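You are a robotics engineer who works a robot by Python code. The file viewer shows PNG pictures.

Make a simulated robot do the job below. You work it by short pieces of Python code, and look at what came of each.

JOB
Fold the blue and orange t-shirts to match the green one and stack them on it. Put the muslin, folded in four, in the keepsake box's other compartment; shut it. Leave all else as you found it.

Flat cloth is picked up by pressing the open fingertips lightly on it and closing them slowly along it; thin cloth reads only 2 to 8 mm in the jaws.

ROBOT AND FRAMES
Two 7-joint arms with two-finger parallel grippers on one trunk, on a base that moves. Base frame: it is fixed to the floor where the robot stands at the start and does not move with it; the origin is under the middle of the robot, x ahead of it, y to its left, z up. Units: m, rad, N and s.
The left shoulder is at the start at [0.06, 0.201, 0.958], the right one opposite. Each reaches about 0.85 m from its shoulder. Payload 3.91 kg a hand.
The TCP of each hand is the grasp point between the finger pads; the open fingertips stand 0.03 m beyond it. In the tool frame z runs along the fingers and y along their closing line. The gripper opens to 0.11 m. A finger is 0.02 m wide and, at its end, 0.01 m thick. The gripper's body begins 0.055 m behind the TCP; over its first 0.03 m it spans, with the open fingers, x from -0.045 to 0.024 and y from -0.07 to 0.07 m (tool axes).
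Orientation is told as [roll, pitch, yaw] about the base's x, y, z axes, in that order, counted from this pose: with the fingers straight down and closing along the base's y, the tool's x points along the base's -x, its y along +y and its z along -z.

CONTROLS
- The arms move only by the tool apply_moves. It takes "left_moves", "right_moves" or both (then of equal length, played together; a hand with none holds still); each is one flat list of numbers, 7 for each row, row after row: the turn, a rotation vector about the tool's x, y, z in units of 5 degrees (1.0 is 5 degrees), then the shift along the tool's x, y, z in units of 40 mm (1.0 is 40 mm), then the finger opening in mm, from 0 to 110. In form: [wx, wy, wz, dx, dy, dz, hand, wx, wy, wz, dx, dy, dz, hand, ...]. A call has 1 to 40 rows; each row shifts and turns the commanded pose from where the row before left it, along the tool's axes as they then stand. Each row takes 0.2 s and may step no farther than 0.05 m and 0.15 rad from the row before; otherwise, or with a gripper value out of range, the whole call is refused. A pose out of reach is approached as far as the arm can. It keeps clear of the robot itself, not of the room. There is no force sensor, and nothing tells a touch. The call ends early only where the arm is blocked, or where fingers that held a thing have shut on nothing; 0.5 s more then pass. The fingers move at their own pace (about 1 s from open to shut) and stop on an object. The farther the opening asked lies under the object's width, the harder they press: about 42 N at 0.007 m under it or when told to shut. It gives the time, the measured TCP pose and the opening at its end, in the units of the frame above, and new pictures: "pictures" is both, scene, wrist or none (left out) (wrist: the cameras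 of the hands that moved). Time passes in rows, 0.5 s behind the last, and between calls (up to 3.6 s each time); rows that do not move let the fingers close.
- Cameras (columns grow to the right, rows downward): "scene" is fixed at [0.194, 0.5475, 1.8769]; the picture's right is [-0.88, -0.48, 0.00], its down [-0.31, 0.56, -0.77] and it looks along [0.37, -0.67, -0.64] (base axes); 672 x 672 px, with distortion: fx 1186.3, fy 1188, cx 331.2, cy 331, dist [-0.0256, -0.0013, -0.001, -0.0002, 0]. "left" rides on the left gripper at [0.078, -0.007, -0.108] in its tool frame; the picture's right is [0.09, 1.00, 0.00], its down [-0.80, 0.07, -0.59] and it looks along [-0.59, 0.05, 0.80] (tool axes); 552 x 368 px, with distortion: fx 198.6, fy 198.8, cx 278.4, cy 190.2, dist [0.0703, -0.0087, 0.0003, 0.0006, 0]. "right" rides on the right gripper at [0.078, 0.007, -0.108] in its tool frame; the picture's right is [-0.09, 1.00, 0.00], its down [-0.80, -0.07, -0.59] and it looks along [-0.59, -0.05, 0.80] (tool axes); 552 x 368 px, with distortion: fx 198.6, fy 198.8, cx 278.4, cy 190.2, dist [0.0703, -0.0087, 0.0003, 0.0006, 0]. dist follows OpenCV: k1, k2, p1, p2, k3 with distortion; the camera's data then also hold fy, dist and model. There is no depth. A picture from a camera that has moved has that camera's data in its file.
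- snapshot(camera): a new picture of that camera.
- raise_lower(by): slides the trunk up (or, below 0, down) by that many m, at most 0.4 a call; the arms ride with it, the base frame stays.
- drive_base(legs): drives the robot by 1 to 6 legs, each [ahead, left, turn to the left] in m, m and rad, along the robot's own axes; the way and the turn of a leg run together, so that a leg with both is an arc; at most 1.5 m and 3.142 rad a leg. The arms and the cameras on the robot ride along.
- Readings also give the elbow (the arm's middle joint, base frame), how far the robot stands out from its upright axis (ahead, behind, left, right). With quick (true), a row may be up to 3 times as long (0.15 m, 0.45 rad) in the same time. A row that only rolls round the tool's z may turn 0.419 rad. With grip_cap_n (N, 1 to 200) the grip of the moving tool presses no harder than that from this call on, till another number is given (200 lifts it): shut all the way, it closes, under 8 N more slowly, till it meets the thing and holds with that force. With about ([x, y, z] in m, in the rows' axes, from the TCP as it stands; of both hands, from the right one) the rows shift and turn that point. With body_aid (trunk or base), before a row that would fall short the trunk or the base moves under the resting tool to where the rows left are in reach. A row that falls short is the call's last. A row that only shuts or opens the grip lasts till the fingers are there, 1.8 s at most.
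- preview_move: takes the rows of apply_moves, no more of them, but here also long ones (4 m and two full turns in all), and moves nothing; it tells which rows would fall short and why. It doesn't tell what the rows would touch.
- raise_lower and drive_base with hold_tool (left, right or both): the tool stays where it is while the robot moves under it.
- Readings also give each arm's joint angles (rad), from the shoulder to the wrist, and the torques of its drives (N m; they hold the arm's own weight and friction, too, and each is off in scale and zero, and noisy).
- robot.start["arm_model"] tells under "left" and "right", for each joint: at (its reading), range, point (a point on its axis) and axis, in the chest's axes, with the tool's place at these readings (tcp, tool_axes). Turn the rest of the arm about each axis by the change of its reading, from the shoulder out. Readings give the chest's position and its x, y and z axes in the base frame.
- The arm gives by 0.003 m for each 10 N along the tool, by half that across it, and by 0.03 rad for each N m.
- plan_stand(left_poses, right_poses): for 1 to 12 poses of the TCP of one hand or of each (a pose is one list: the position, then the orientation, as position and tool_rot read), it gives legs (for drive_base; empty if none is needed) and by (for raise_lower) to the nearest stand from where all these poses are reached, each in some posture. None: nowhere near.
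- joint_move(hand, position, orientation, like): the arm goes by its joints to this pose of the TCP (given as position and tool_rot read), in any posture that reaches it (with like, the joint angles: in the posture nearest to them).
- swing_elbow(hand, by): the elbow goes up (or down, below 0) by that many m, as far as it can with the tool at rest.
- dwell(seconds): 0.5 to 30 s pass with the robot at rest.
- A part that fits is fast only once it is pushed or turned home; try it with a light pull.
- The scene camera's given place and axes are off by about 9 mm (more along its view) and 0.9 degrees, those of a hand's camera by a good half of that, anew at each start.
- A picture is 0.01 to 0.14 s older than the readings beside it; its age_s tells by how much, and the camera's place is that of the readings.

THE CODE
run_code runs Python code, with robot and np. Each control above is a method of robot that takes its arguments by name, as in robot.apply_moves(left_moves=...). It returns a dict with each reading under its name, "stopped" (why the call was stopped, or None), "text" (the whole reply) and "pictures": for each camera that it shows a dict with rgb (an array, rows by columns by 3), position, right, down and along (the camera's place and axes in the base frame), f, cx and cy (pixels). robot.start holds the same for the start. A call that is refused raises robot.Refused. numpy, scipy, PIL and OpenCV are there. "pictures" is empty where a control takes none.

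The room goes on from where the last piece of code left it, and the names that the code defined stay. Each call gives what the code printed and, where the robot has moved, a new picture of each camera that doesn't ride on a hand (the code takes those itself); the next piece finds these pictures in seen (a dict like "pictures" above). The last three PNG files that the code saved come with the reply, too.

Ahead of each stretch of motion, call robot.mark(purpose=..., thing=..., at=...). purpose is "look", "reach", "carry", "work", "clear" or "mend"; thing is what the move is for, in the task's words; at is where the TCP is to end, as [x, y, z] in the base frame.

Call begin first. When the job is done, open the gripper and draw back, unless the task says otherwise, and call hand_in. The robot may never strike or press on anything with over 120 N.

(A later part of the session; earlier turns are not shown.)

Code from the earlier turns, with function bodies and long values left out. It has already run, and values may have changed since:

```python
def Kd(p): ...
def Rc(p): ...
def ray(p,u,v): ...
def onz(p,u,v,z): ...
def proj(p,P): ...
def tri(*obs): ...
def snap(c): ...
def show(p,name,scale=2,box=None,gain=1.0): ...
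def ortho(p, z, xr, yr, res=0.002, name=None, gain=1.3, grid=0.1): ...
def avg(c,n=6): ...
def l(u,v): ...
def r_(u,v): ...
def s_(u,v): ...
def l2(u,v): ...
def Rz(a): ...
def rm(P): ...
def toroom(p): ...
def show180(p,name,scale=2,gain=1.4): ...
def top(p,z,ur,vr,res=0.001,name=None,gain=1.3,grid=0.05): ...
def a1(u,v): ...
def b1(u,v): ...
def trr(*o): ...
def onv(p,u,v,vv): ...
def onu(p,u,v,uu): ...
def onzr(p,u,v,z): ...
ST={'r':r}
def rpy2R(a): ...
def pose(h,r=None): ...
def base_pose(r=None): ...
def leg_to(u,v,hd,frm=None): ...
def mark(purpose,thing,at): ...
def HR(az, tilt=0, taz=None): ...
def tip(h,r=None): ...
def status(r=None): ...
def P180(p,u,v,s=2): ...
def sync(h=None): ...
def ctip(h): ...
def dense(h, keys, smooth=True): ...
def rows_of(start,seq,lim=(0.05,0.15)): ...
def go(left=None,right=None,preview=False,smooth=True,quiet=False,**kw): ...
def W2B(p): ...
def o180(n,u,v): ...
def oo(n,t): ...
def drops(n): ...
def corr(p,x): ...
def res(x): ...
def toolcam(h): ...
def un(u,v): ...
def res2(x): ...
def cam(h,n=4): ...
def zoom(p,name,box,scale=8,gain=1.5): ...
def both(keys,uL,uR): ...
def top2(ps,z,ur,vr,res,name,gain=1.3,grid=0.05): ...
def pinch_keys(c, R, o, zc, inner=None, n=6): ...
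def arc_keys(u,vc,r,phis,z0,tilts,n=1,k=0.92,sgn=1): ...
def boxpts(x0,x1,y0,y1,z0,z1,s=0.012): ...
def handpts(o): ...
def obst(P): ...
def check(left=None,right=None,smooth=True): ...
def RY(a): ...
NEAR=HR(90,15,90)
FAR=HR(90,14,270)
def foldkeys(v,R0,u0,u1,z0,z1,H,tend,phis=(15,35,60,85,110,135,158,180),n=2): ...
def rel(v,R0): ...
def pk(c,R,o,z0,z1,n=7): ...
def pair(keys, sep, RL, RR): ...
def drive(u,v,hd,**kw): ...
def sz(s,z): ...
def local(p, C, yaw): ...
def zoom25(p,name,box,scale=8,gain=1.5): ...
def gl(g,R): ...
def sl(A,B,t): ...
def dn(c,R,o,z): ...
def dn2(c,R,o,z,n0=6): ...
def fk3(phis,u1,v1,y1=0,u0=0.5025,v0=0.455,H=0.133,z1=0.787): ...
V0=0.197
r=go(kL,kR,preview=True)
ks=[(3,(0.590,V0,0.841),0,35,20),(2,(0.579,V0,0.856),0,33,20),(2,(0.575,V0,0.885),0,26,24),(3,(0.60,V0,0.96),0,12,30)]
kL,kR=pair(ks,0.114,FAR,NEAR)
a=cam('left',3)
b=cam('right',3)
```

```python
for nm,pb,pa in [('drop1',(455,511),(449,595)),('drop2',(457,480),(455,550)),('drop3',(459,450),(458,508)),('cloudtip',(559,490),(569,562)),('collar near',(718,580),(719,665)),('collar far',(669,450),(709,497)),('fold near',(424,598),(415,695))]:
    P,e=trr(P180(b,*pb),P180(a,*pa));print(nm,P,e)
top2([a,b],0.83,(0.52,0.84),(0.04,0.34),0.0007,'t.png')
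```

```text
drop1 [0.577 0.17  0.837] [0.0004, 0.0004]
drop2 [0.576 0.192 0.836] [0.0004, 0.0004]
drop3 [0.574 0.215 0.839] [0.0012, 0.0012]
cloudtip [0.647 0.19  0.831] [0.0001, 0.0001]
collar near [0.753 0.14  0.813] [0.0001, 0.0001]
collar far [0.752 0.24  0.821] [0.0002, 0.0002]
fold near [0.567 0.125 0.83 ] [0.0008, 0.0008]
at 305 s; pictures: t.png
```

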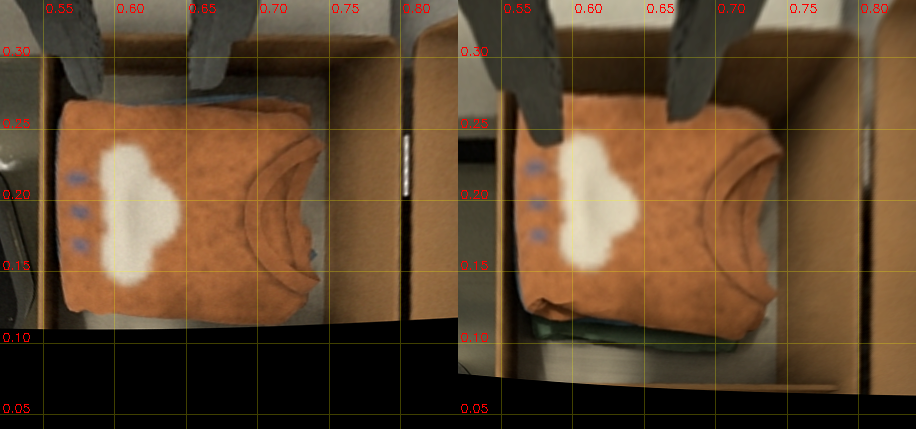

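```python
mark('reach','muslin',[0.2,0.5,1.14])
ST['r']=robot.raise_lower(by=0.18);print(ST['r']['stopped']);sync()
drive(0.23,0.056,90)
a=cam('left',3);b=cam('right',3)
show180(a,'l.png');show180(b,'r.png')
```

```text
None
t 311.7 stopped None base [0.224 0.05 ] 90.0 chest z 1.1375 out [0.51, 0.29, 0.35, 0.3]
left tip [0.1097 0.5096 1.1403] z [ 0.28  0.13 -0.95] -x [-0.92  0.3  -0.23] open 0.0302 elbow [-0.055  0.195  1.455]
    q [-0.375, 0.265, -0.147, 1.7, -0.056, 1.065, 1.517] tq [-4.05, -9.55, 2.03, -6.02, 0.3, -0.18, 0.07]
right tip [0.2202 0.48   1.1408] z [-0.2   0.26 -0.94] -x [-0.94  0.2   0.26] open 0.0311 elbow [0.428 0.172 1.471]
    q [-1.105, 0.391, -0.585, 1.775, -0.059, 0.885, -0.771] tq [-3.22, -6.76, 1.34, -6.08, -0.05, -0.43, -0.04]
at 312 s; pictures: scene, l.png, r.png
```

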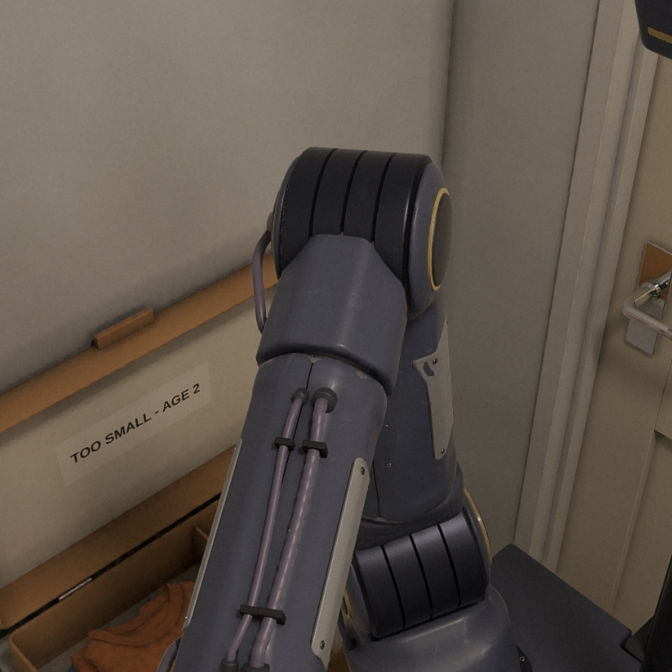

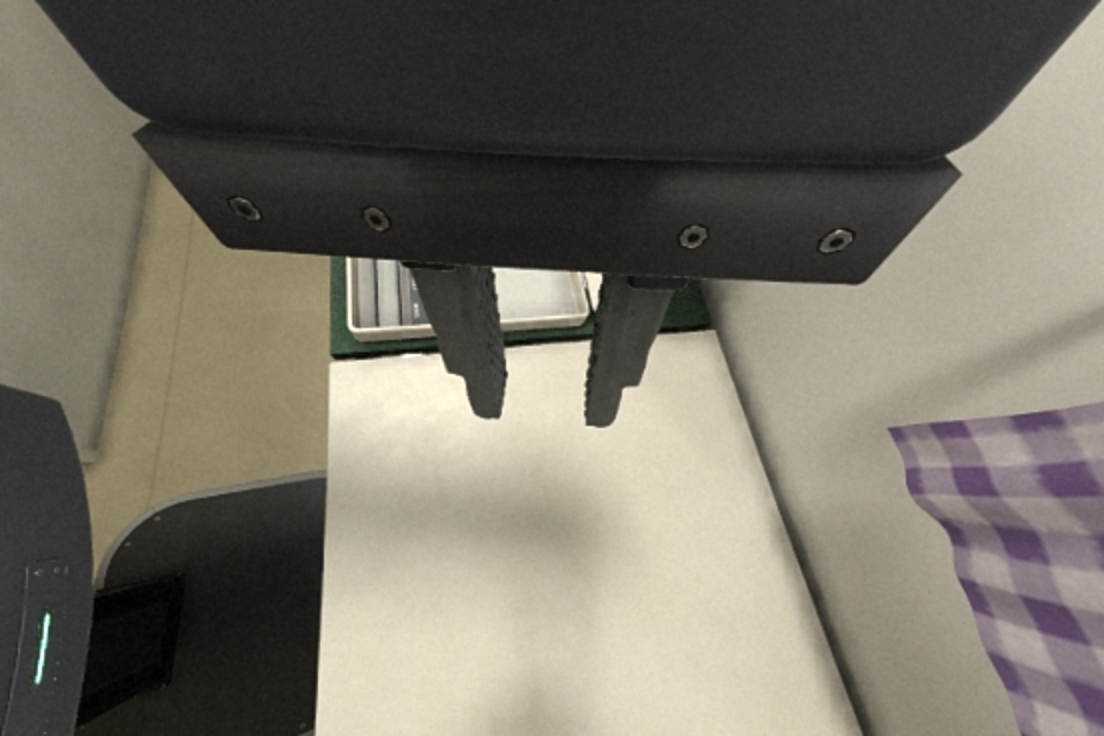

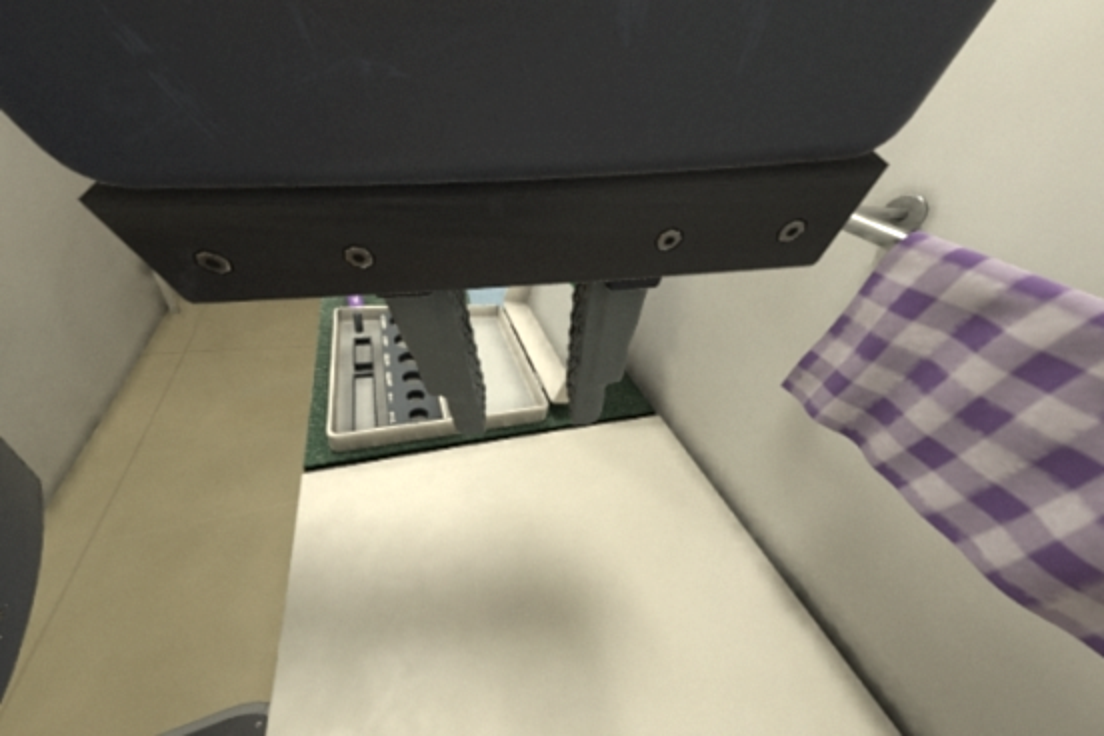

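```python
A0,B0=a,b
print('corner',trr(P180(b,783,385),P180(a,889,428)))
RM=HR(180,30,90)
kL=[(8,[0.16,0.72,1.265],RM,36)]
kR=[(8,[0.405,0.72,1.265],RM,36)]
check(kL,kR)
r=go(kL+[(4,[0.16,0.795,1.175],RM,36)],kR+[(4,[0.405,0.795,1.175],RM,36)],preview=True)
if 'every row' in r['text']:
    mark('reach','muslin',[0.16,0.72,1.265])
    go(kL,kR)
    a=cam('left',3);b=cam('right',3)
    show180(a,'l.png');show180(b,'r.png')
```

```text
corner (array([0.138, 0.794, 1.033]), [0.001, 0.001])
hands (0.038, 0) {}
Traceback (most recent call last):
  File "code102", line 7, in <module>
    r=go(kL+[(4,[0.16,0.795,1.175],RM,36)],kR+[(4,[0.405,0.795,1.175],RM,36)],preview=True)
  File "code11", line 31, in go
    args={h+'_moves':rows_of(CMD[h],s,lim) for h,s in seqs.items()}
                     ~~~~~~~^^^^^^^^^^^^^^
  File "code11", line 22, in rows_of
    assert np.linalg.norm(d)<=lim[0]+1e-9 and (np.linalg.norm(w)<=lim[1]+1e-9 or (np.linalg.norm(w[:2])<1e-4 and abs(w[2])<0.41 and np.linalg.norm(d)<1e-6)),('step',len(out)//7,np.linalg.norm(d),np.linalg.norm(w))
           ^^^^^^^^^^^^^^^^^^^^^^^^^^^^^^^^^^^^^^^^^^^^^^^^^^^^^^^^^^^^^^^^^^^^^^^^^^^^^^^^^^^^^^^^^^^^^^^^^^^^^^^^^^^^^^^^^^^^^^^^^^^^^^^^^^^^^^^^^^^^^^^^^
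AssertionError: ('step', 0, np.float64(0.06282291603810479), np.float64(0.05455213228290424))
at 312 s; pictures: none, as the robot has not moved
```

```python
kL=[(9,[0.16,0.72,1.265],RM,36)]
kR=[(9,[0.405,0.72,1.265],RM,36)]
r=go(kL+[(4,[0.16,0.795,1.175],RM,36)],kR+[(4,[0.405,0.795,1.175],RM,36)],preview=True,smooth=False)
if 'every row' in r['text']:
    mark('reach','muslin',[0.16,0.72,1.265])
    go(kL,kR)
    a=cam('left',3);b=cam('right',3)
    show180(a,'l.png');show180(b,'r.png')
```

```text
every row is in reach
left err mm [-0.2 -0.3  0.3] deg [ 0.1 -0.  -0.2]
right err mm [-1.4 -0.   0. ] deg [ 0.1  0.2 -0.1]
t 315.1 stopped None base [0.224 0.05 ] 90.0 chest z 1.1379 out [0.69, 0.29, 0.3, 0.3]
left tip [0.1598 0.7197 1.2653] z [ 0.    0.5  -0.87] -x [-1.  0. -0.] open 0.0361 elbow [0.059 0.309 1.412]
    q [-0.565, 0.757, -0.272, 0.764, -0.316, 1.262, 1.911] tq [-6.04, -16.85, 0.51, -6.51, -0.06, -0.54, 0.06]
right tip [0.4035 0.72   1.265 ] z [-0.    0.5  -0.87] -x [-1.  0.  0.] open 0.0371 elbow [0.424 0.29  1.426]
    q [-0.527, 0.651, -0.553, 0.878, -0.059, 1.185, -1.499] tq [-5.65, -12.52, 0.52, -6.77, -0.2, -0.57, -0.02]
at 315 s; pictures: scene, l.png, r.png
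```

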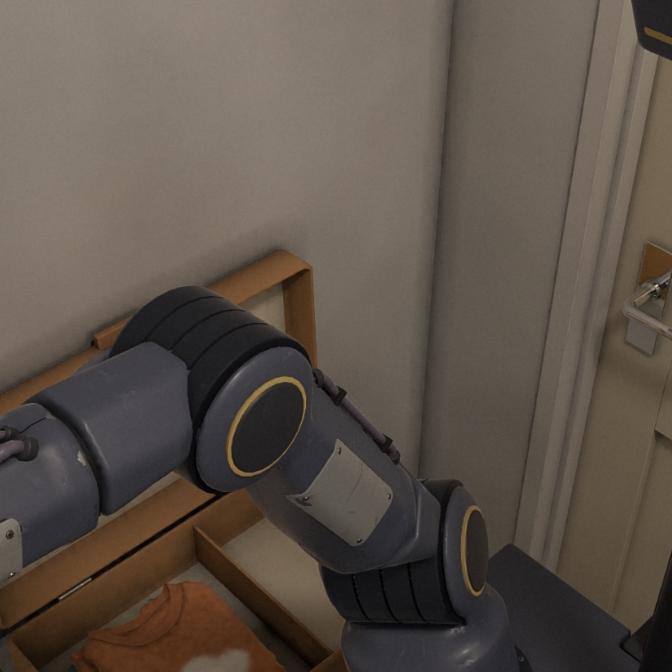

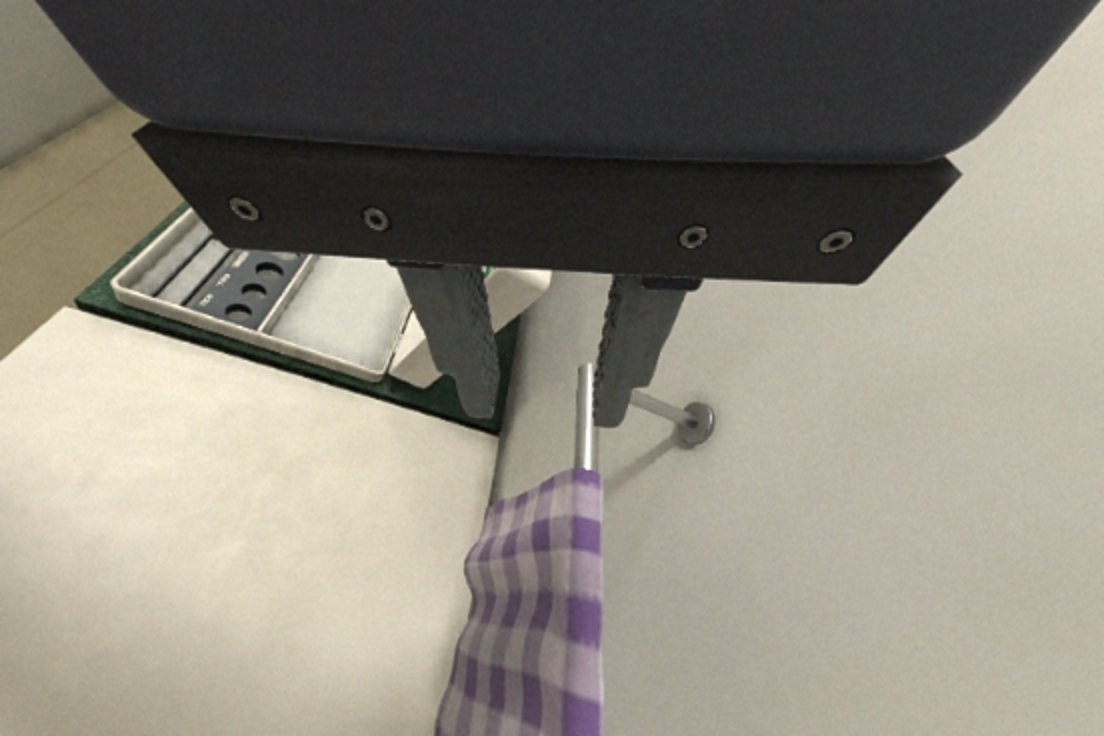

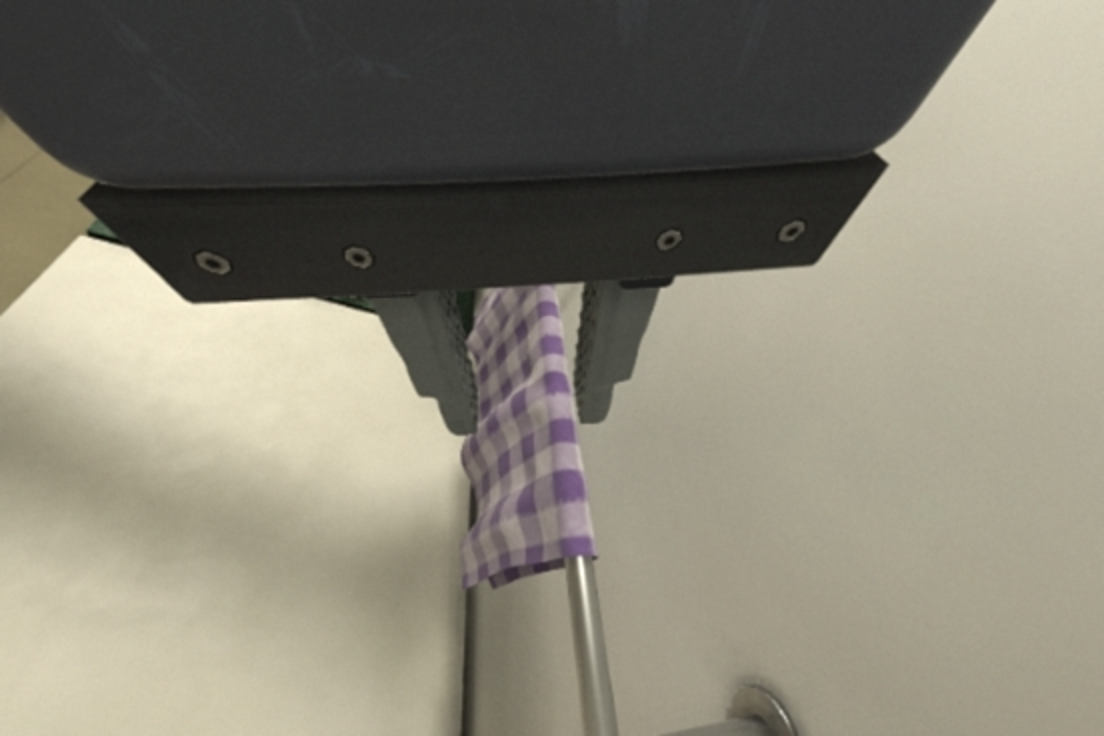

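```python
A1,B1=a,b
zoom(A1,'z.png',(480,340,740,560),8,1.3)
zoom(B1,'z2.png',(440,460,700,736),8,1.3)
zoom(B0,'z3.png',(820,170,1020,310),10,1.3)
```

```text
at 315 s; pictures: z.png, z2.png, z3.png
```

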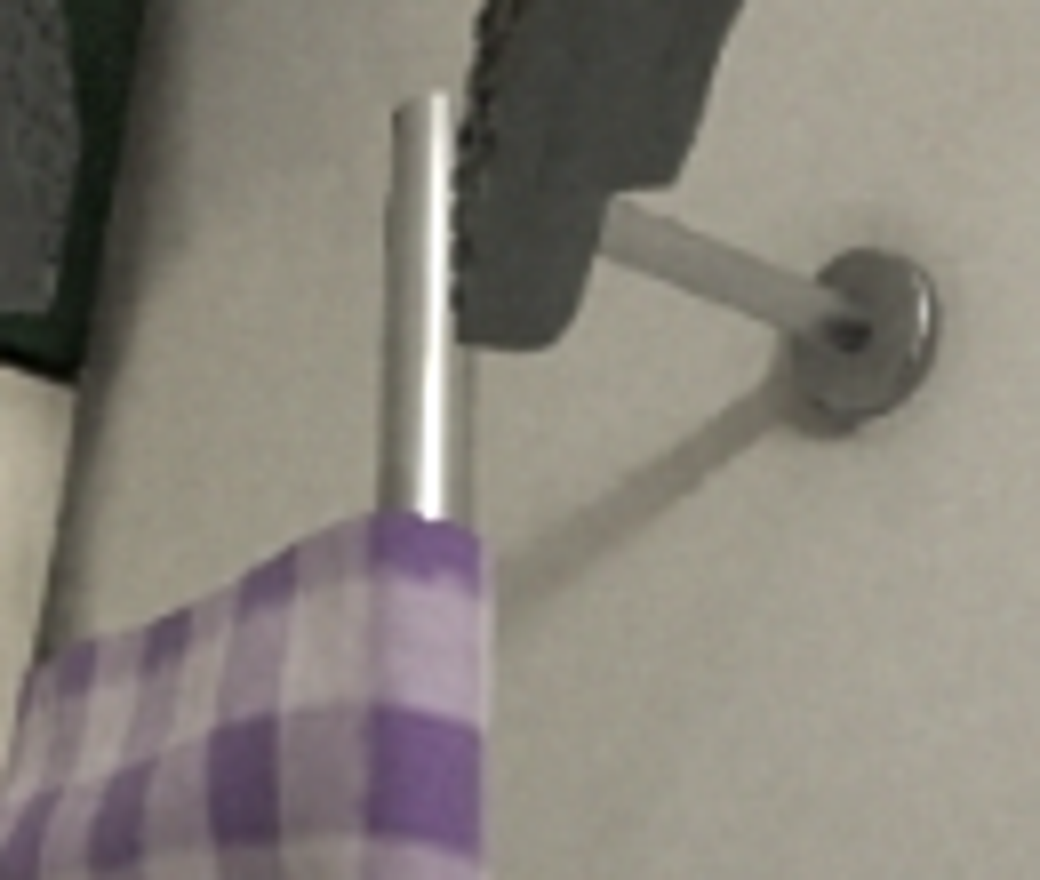

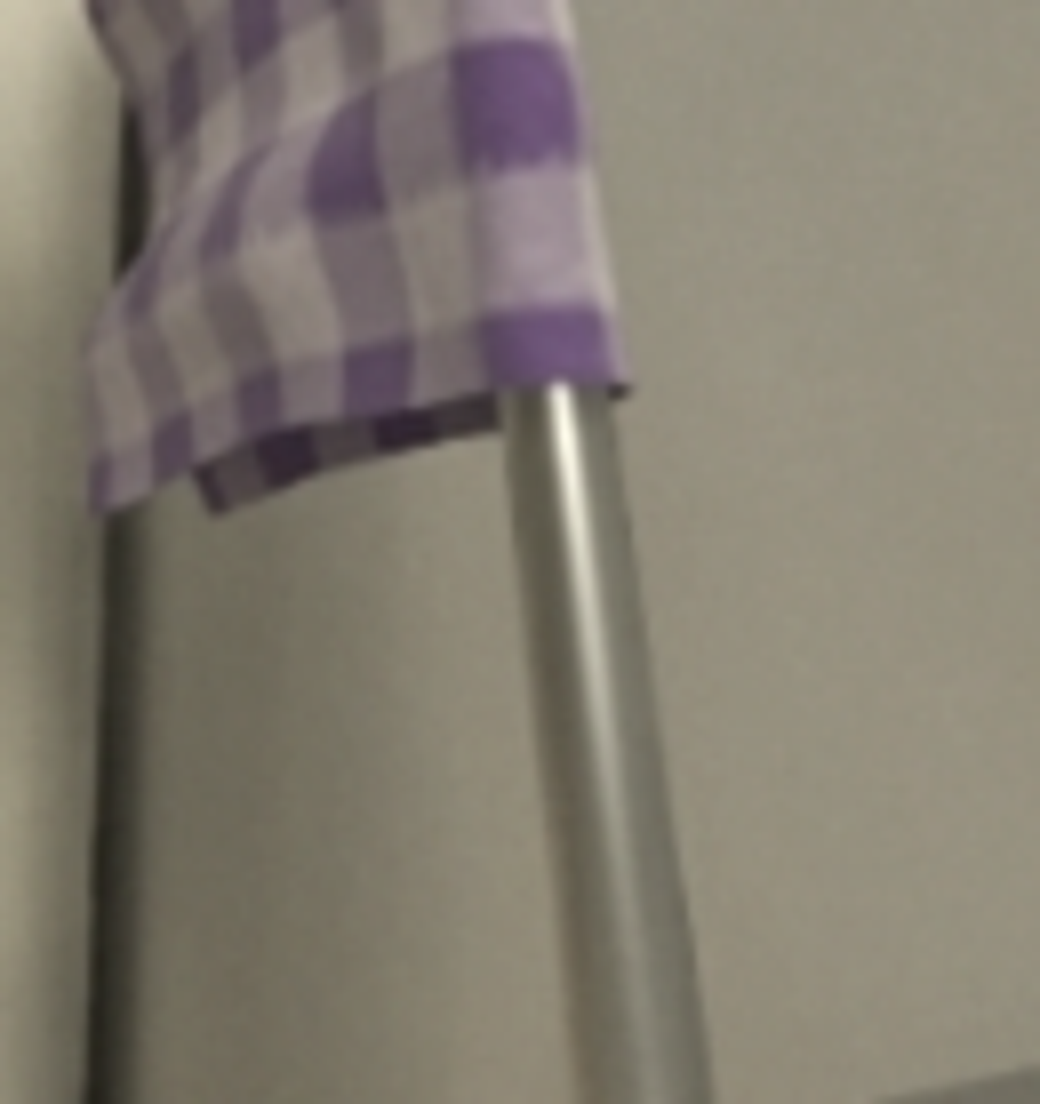

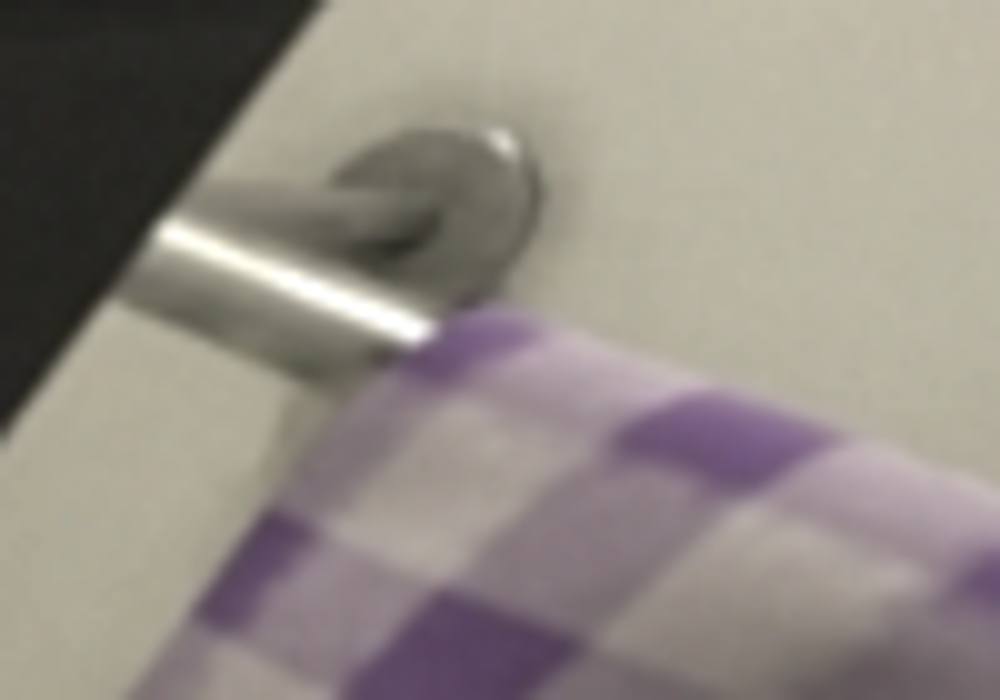

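```python
from scipy.optimize import least_squares
obs=[(A1,574.5,462.5),(A1,598,462.5),(A1,578,372.5),(B1,565.75,565),(B1,593.25,565),(B1,586.25,732.5),(B1,618.25,732.5),(B0,844,229.6),(B0,885,248.4),(B0,856,213),(B0,908,232.6)]
rays=[ray(toroom(p),*P180(p,x-.5,y-.5)[1:]) for p,x,y in obs]
def res(q,slope=False):
    c=np.array([0.28,q[0],q[1]]);d=np.array([1,q[3] if slope else 0,0.]);d/=np.linalg.norm(d)
    out=[]
    for o,r in rays:
        n=np.cross(d,r);n/=np.linalg.norm(n);out.append(abs((o-c)@n)-q[2])
    return np.array(out)*1000
s=least_squares(res,[0.80,1.18,0.008]);print(s.x,s.fun.round(1))
s=least_squares(lambda q:res(q,True),[0.80,1.18,0.008,0]);print(s.x,s.fun.round(1))
zr=s.x[1]
print('left edge',onzr(*P180(A1,587,468),zr+0.009),'right edge',onzr(*P180(B1,579,555),zr+0.009))
print('front R corner',onv(*P180(B1,463,588),0.79),'back R corner',onzr(*P180(B1,494,589),1.035))
print('front L corner',trr(P180(B0,783,385),P180(A0,889,428),P180(A1,487,507)))
```

```text
[0.79540225 1.18156682 0.00713665] [-0.3  0.9 -0.3  0.9 -0.1  0.1 -0.4 -0.5  0.2 -0.3 -0. ]
[ 0.79560073  1.18145267  0.00719904 -0.00290408] [ 0.1  0.4  0.2  0.5  0.1 -0.4 -0.  -0.6  0.1 -0.4 -0.1]
left edge [0.1469 0.791  1.1905] right edge [0.4397 0.7893 1.1905]
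front R corner [0.429 0.79  1.022] back R corner [0.4321 0.8116 1.035 ]
front L corner (array([0.138, 0.792, 1.034]), [0.0014, 0.0009, 0.0006])
at 315 s; pictures: none, as the robot has not moved
```

```python
uL,uR=0.168,0.418
d=RM[:,2]
dr=np.array([0,0.5,-0.866])
C=np.array([0.7955,1.1815])
def at(s): return C+s*dr[1:]
kL,kR=both([(3,*at(-0.035),RM,36),(3,*at(0.008),RM,36)],uL,uR)
mark('reach','muslin',[uL,*at(0.008)])
go(kL,kR)
a=cam('left',3);b=cam('right',3)
show180(a,'l.png');show180(b,'r.png')
```

```text
left err mm [-0.1 -0.  -0.4] deg [ 0.  -0.  -0.2]
right err mm [-0.5  0.6 -0.3] deg [ 0.1  0.2 -0.1]
t 316.8 stopped None base [0.224 0.05 ] 90.0 chest z 1.1379 out [0.77, 0.29, 0.29, 0.29]
left tip [0.1679 0.7995 1.1742] z [ 0.    0.5  -0.87] -x [-1.  0. -0.] open 0.0361 elbow [0.082 0.38  1.337]
    q [-0.426, 1.054, -0.248, 0.492, -0.267, 1.203, 1.862] tq [-7.84, -21.35, -0.07, -6.39, -0.13, -0.63, 0.08]
right tip [0.4175 0.8001 1.1743] z [-0.    0.5  -0.87] -x [-1.  0.  0.] open 0.0371 elbow [0.421 0.367 1.362]
    q [-0.318, 0.909, -0.476, 0.665, 0.016, 1.1, -1.555] tq [-7.25, -17.54, 0.3, -6.73, -0.19, -0.67, -0.04]
at 317 s; pictures: scene, l.png, r.png
```

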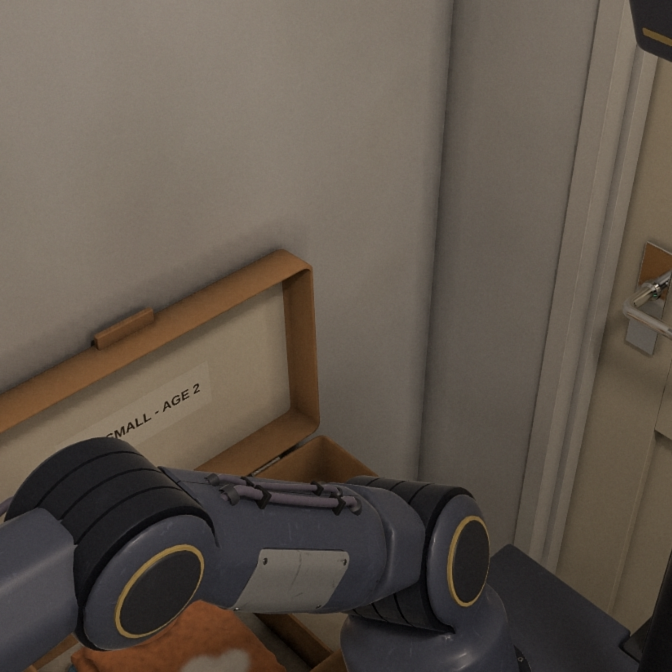

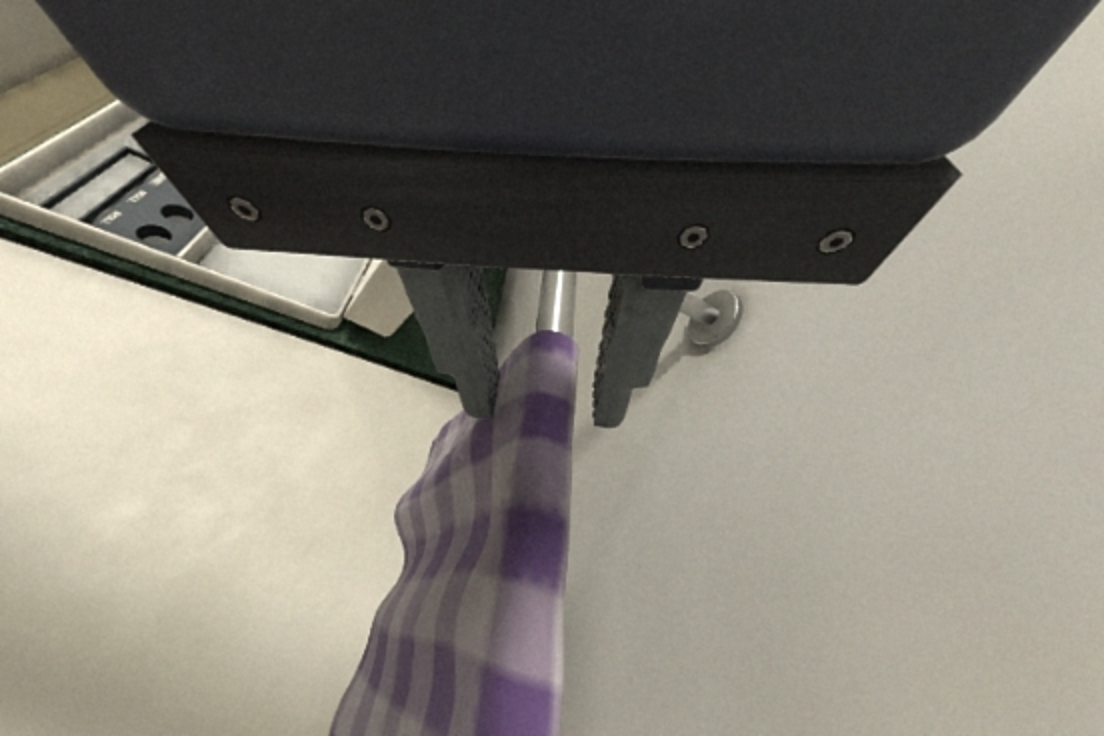

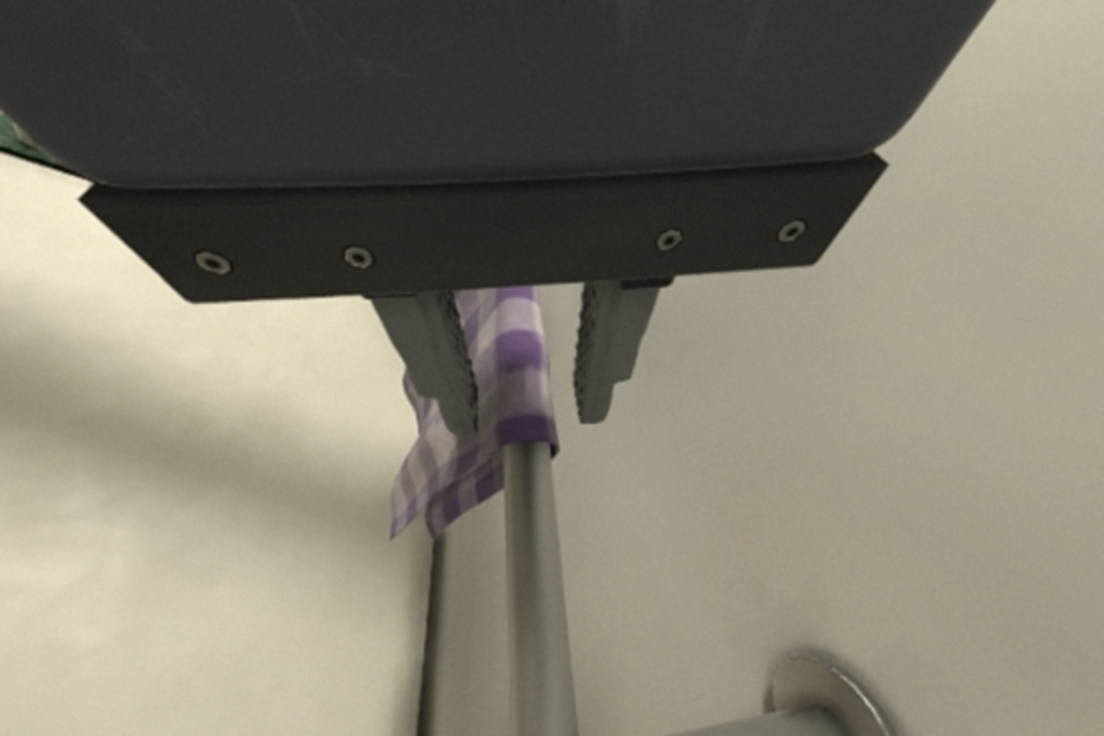

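```python
mark('work','muslin',[uL,*at(0.008)])
k=[(1,None,None,0),(3,None,None,0)]
go(k,k,grip_cap_n=6)
a=cam('left',3);b=cam('right',3)
zoom(a,'l.png',(380,250,740,520),6,1.4);zoom(b,'r.png',(350,270,710,560),6,1.4)
```

```text
left err mm [-0.5  0.5  1.2] deg [ 0.2  0.1 -0.3]
right err mm [-0.6 -0.6 -0.4] deg [-0.4 -0.2 -0.1]
t 319.3 stopped None base [0.224 0.05 ] 90.0 chest z 1.1379 out [0.76, 0.29, 0.29, 0.29]
left tip [0.1675 0.8001 1.1759] z [ 0.    0.5  -0.86] -x [-1.    0.01  0.  ] open 0.0183 elbow [0.082 0.38  1.336]
    q [-0.424, 1.056, -0.25, 0.485, -0.267, 1.206, 1.859] tq [-7.32, -19.33, 0.34, -5.34, 0.22, 0.23, 0.08]
right tip [0.4175 0.7987 1.1741] z [ 0.    0.49 -0.87] -x [-1.  0. -0.] open 0.0186 elbow [0.421 0.368 1.361]
    q [-0.319, 0.913, -0.478, 0.66, 0.01, 1.112, -1.553] tq [-7.27, -17.07, 0.52, -7.03, -0.06, -1.18, -0.07]
at 319 s; pictures: scene, l.png, r.png
```

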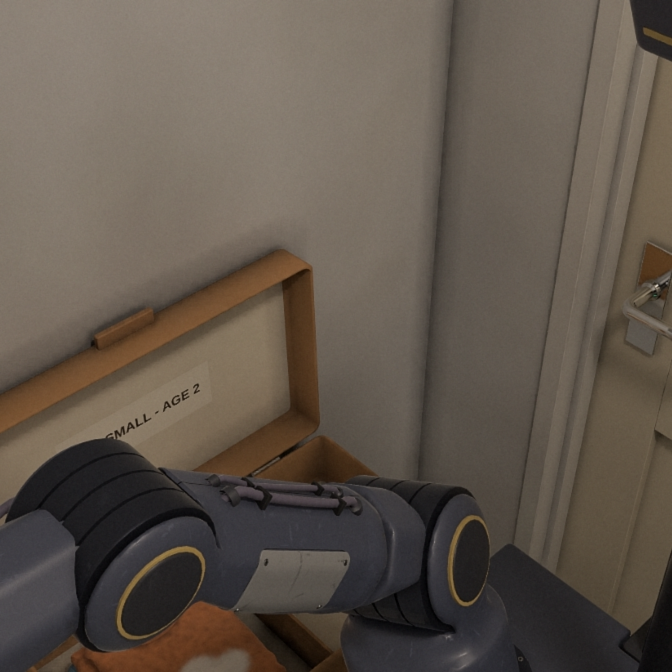

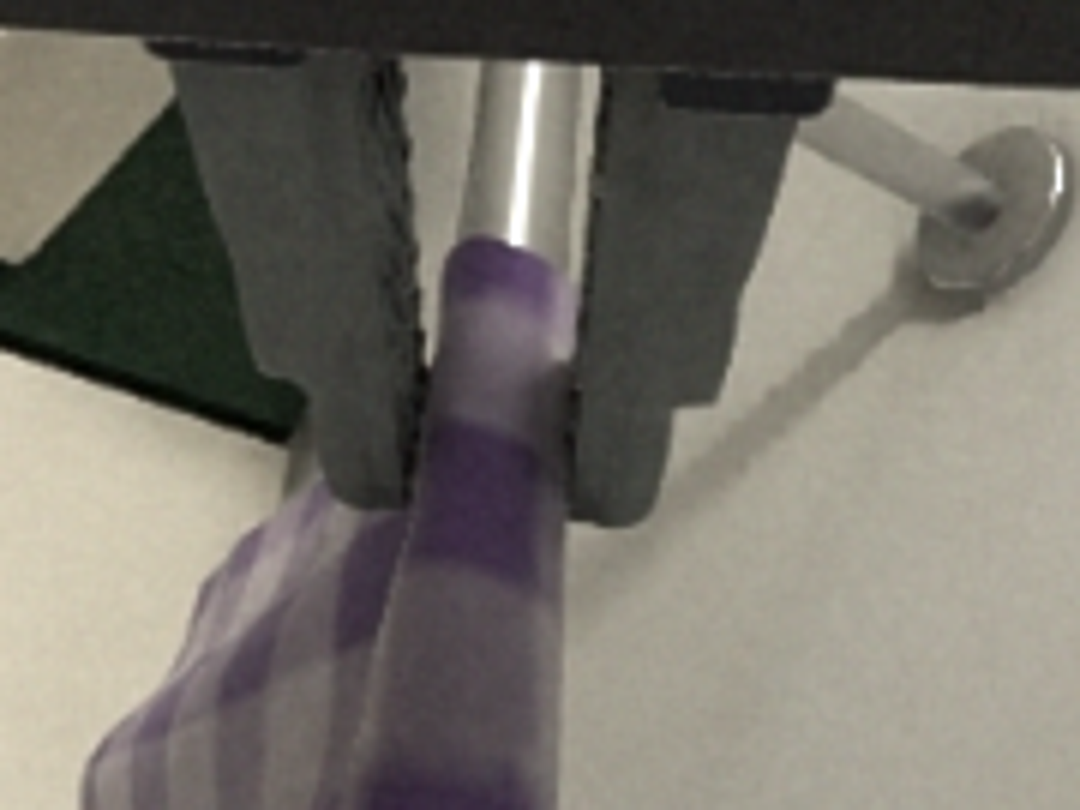

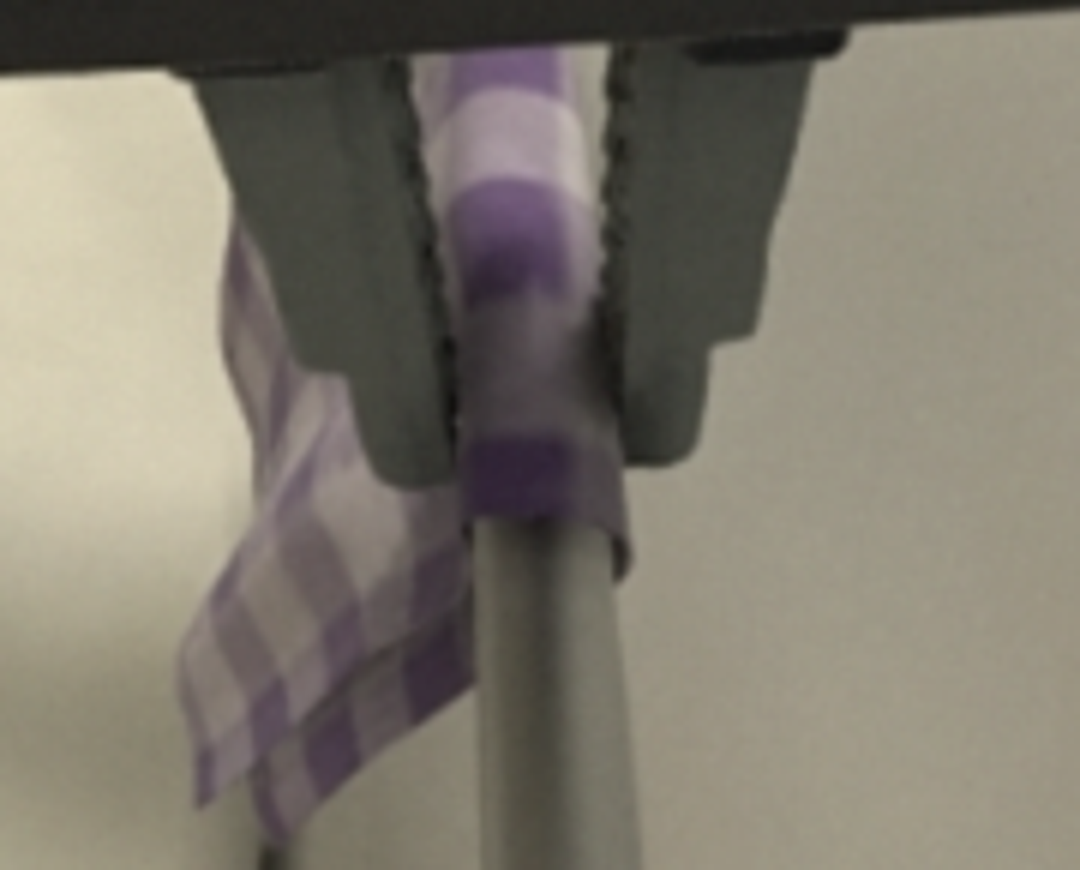

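```python
kL,kR=both([(3,*at(0.0),RM,0),(8,*at(-0.012),RM,0),(2,*at(-0.018),RM,0)],uL,uR)
mark('work','muslin',[uL,*at(-0.018)])
go(kL,kR,grip_cap_n=8)
a=cam('left',3);b=cam('right',3)
zoom(a,'l.png',(380,250,740,520),6,1.4);zoom(b,'r.png',(350,270,710,560),6,1.4)
```

```text
left err mm [ 0.  -0.1  0. ] deg [ 0.2 -0.1 -0.2]
right err mm [-0.9  0.8  0.1] deg [-0.2 -0.1  0.1]
t 322.5 stopped None base [0.224 0.05 ] 90.0 chest z 1.1379 out [0.75, 0.29, 0.29, 0.29]
left tip [0.1681 0.7865 1.1972] z [ 0.    0.5  -0.86] -x [-1.  0. -0.] open 0.0023 elbow [0.08  0.369 1.352]
    q [-0.452, 1.0, -0.255, 0.529, -0.271, 1.223, 1.868] tq [-7.18, -19.94, 0.24, -6.93, -0.01, -0.47, 0.03]
right tip [0.4171 0.7872 1.1972] z [ 0.    0.5  -0.87] -x [-1. -0. -0.] open 0.0116 elbow [0.423 0.356 1.374]
    q [-0.344, 0.866, -0.48, 0.675, -0.002, 1.145, -1.552] tq [-6.7, -16.22, 0.53, -6.71, -0.12, -0.61, -0.06]
at 323 s; pictures: scene, l.png, r.png
```

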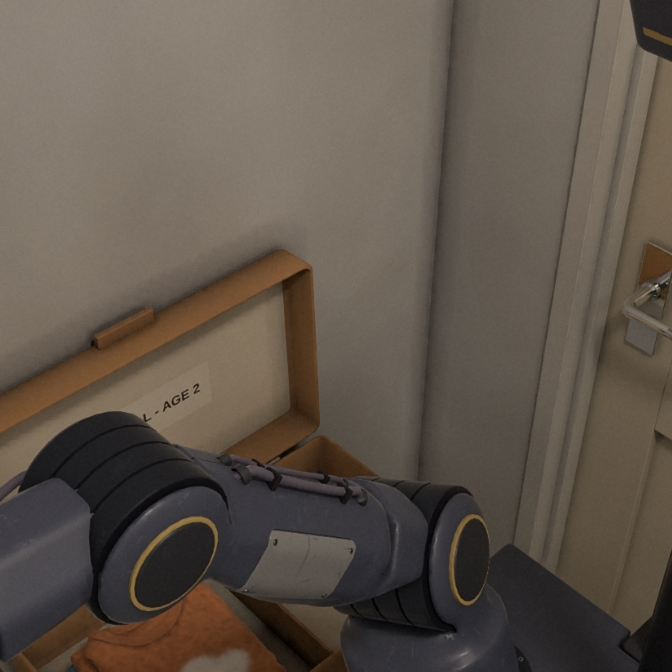

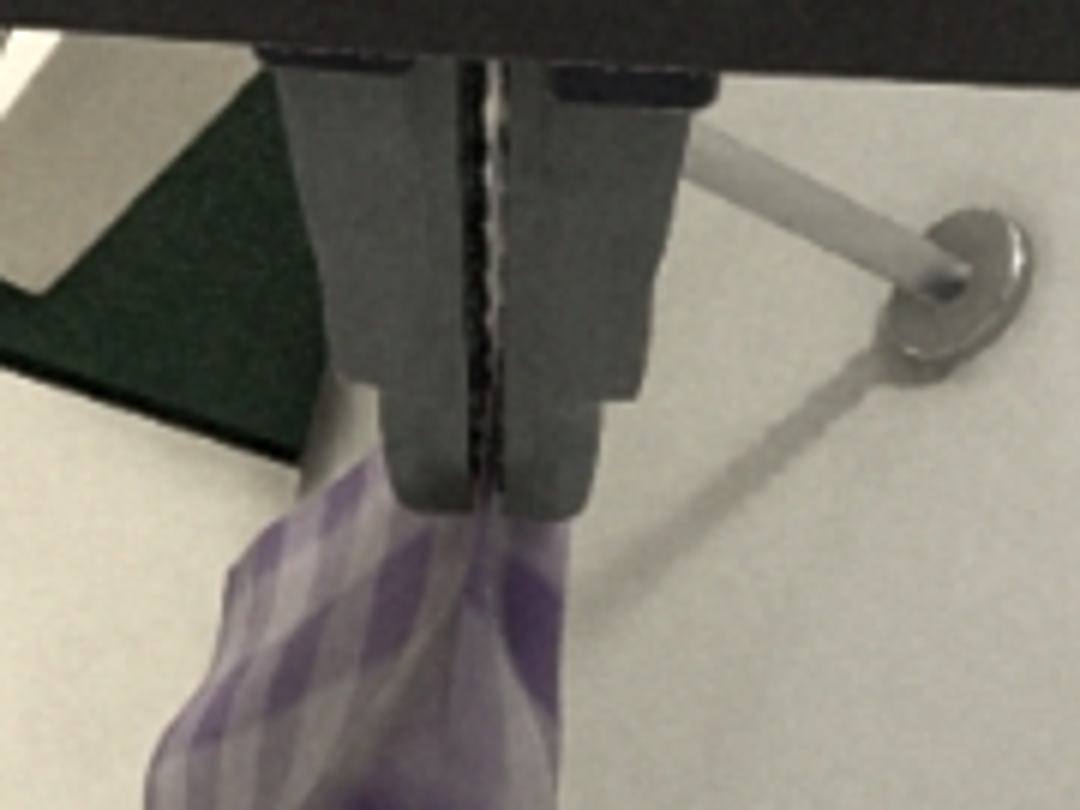

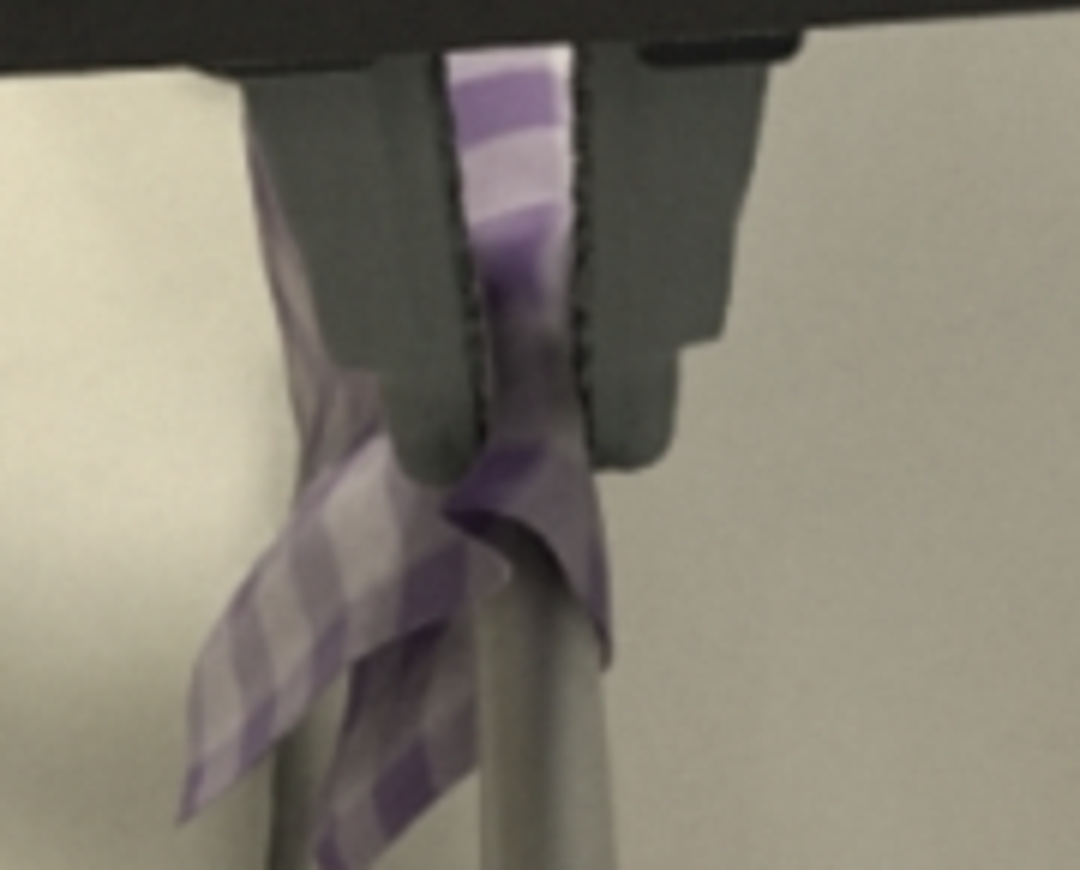

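```python
k=[(1,None,None,0),(2,None,None,0)]
go(k,k,grip_cap_n=200)
a=cam('left',3);b=cam('right',3)
zoom(a,'l.png',(380,250,740,620),5,1.4);zoom(b,'r.png',(350,270,710,600),6,1.4)
```

```text
left err mm [-0.3 -0.6  0.5] deg [ 0.1 -0.1 -0.2]
right err mm [-0.7  0.5  0.6] deg [-0.3 -0.   0.1]
t 324.4 stopped None base [0.224 0.05 ] 90.0 chest z 1.1379 out [0.75, 0.29, 0.29, 0.29]
left tip [0.1678 0.786  1.1976] z [ 0.    0.5  -0.87] -x [-1.  0. -0.] open 0.002 elbow [0.08  0.368 1.352]
    q [-0.452, 1.0, -0.253, 0.529, -0.271, 1.225, 1.868] tq [-7.2, -19.8, 0.17, -6.78, -0.07, -0.55, 0.04]
right tip [0.4172 0.7869 1.1976] z [-0.    0.5  -0.87] -x [-1. -0. -0.] open 0.0077 elbow [0.423 0.356 1.373]
    q [-0.342, 0.866, -0.48, 0.672, 0.0, 1.148, -1.552] tq [-6.63, -16.22, 0.84, -6.9, -0.16, -0.6, -0.05]
at 325 s; pictures: scene, l.png, r.png
```

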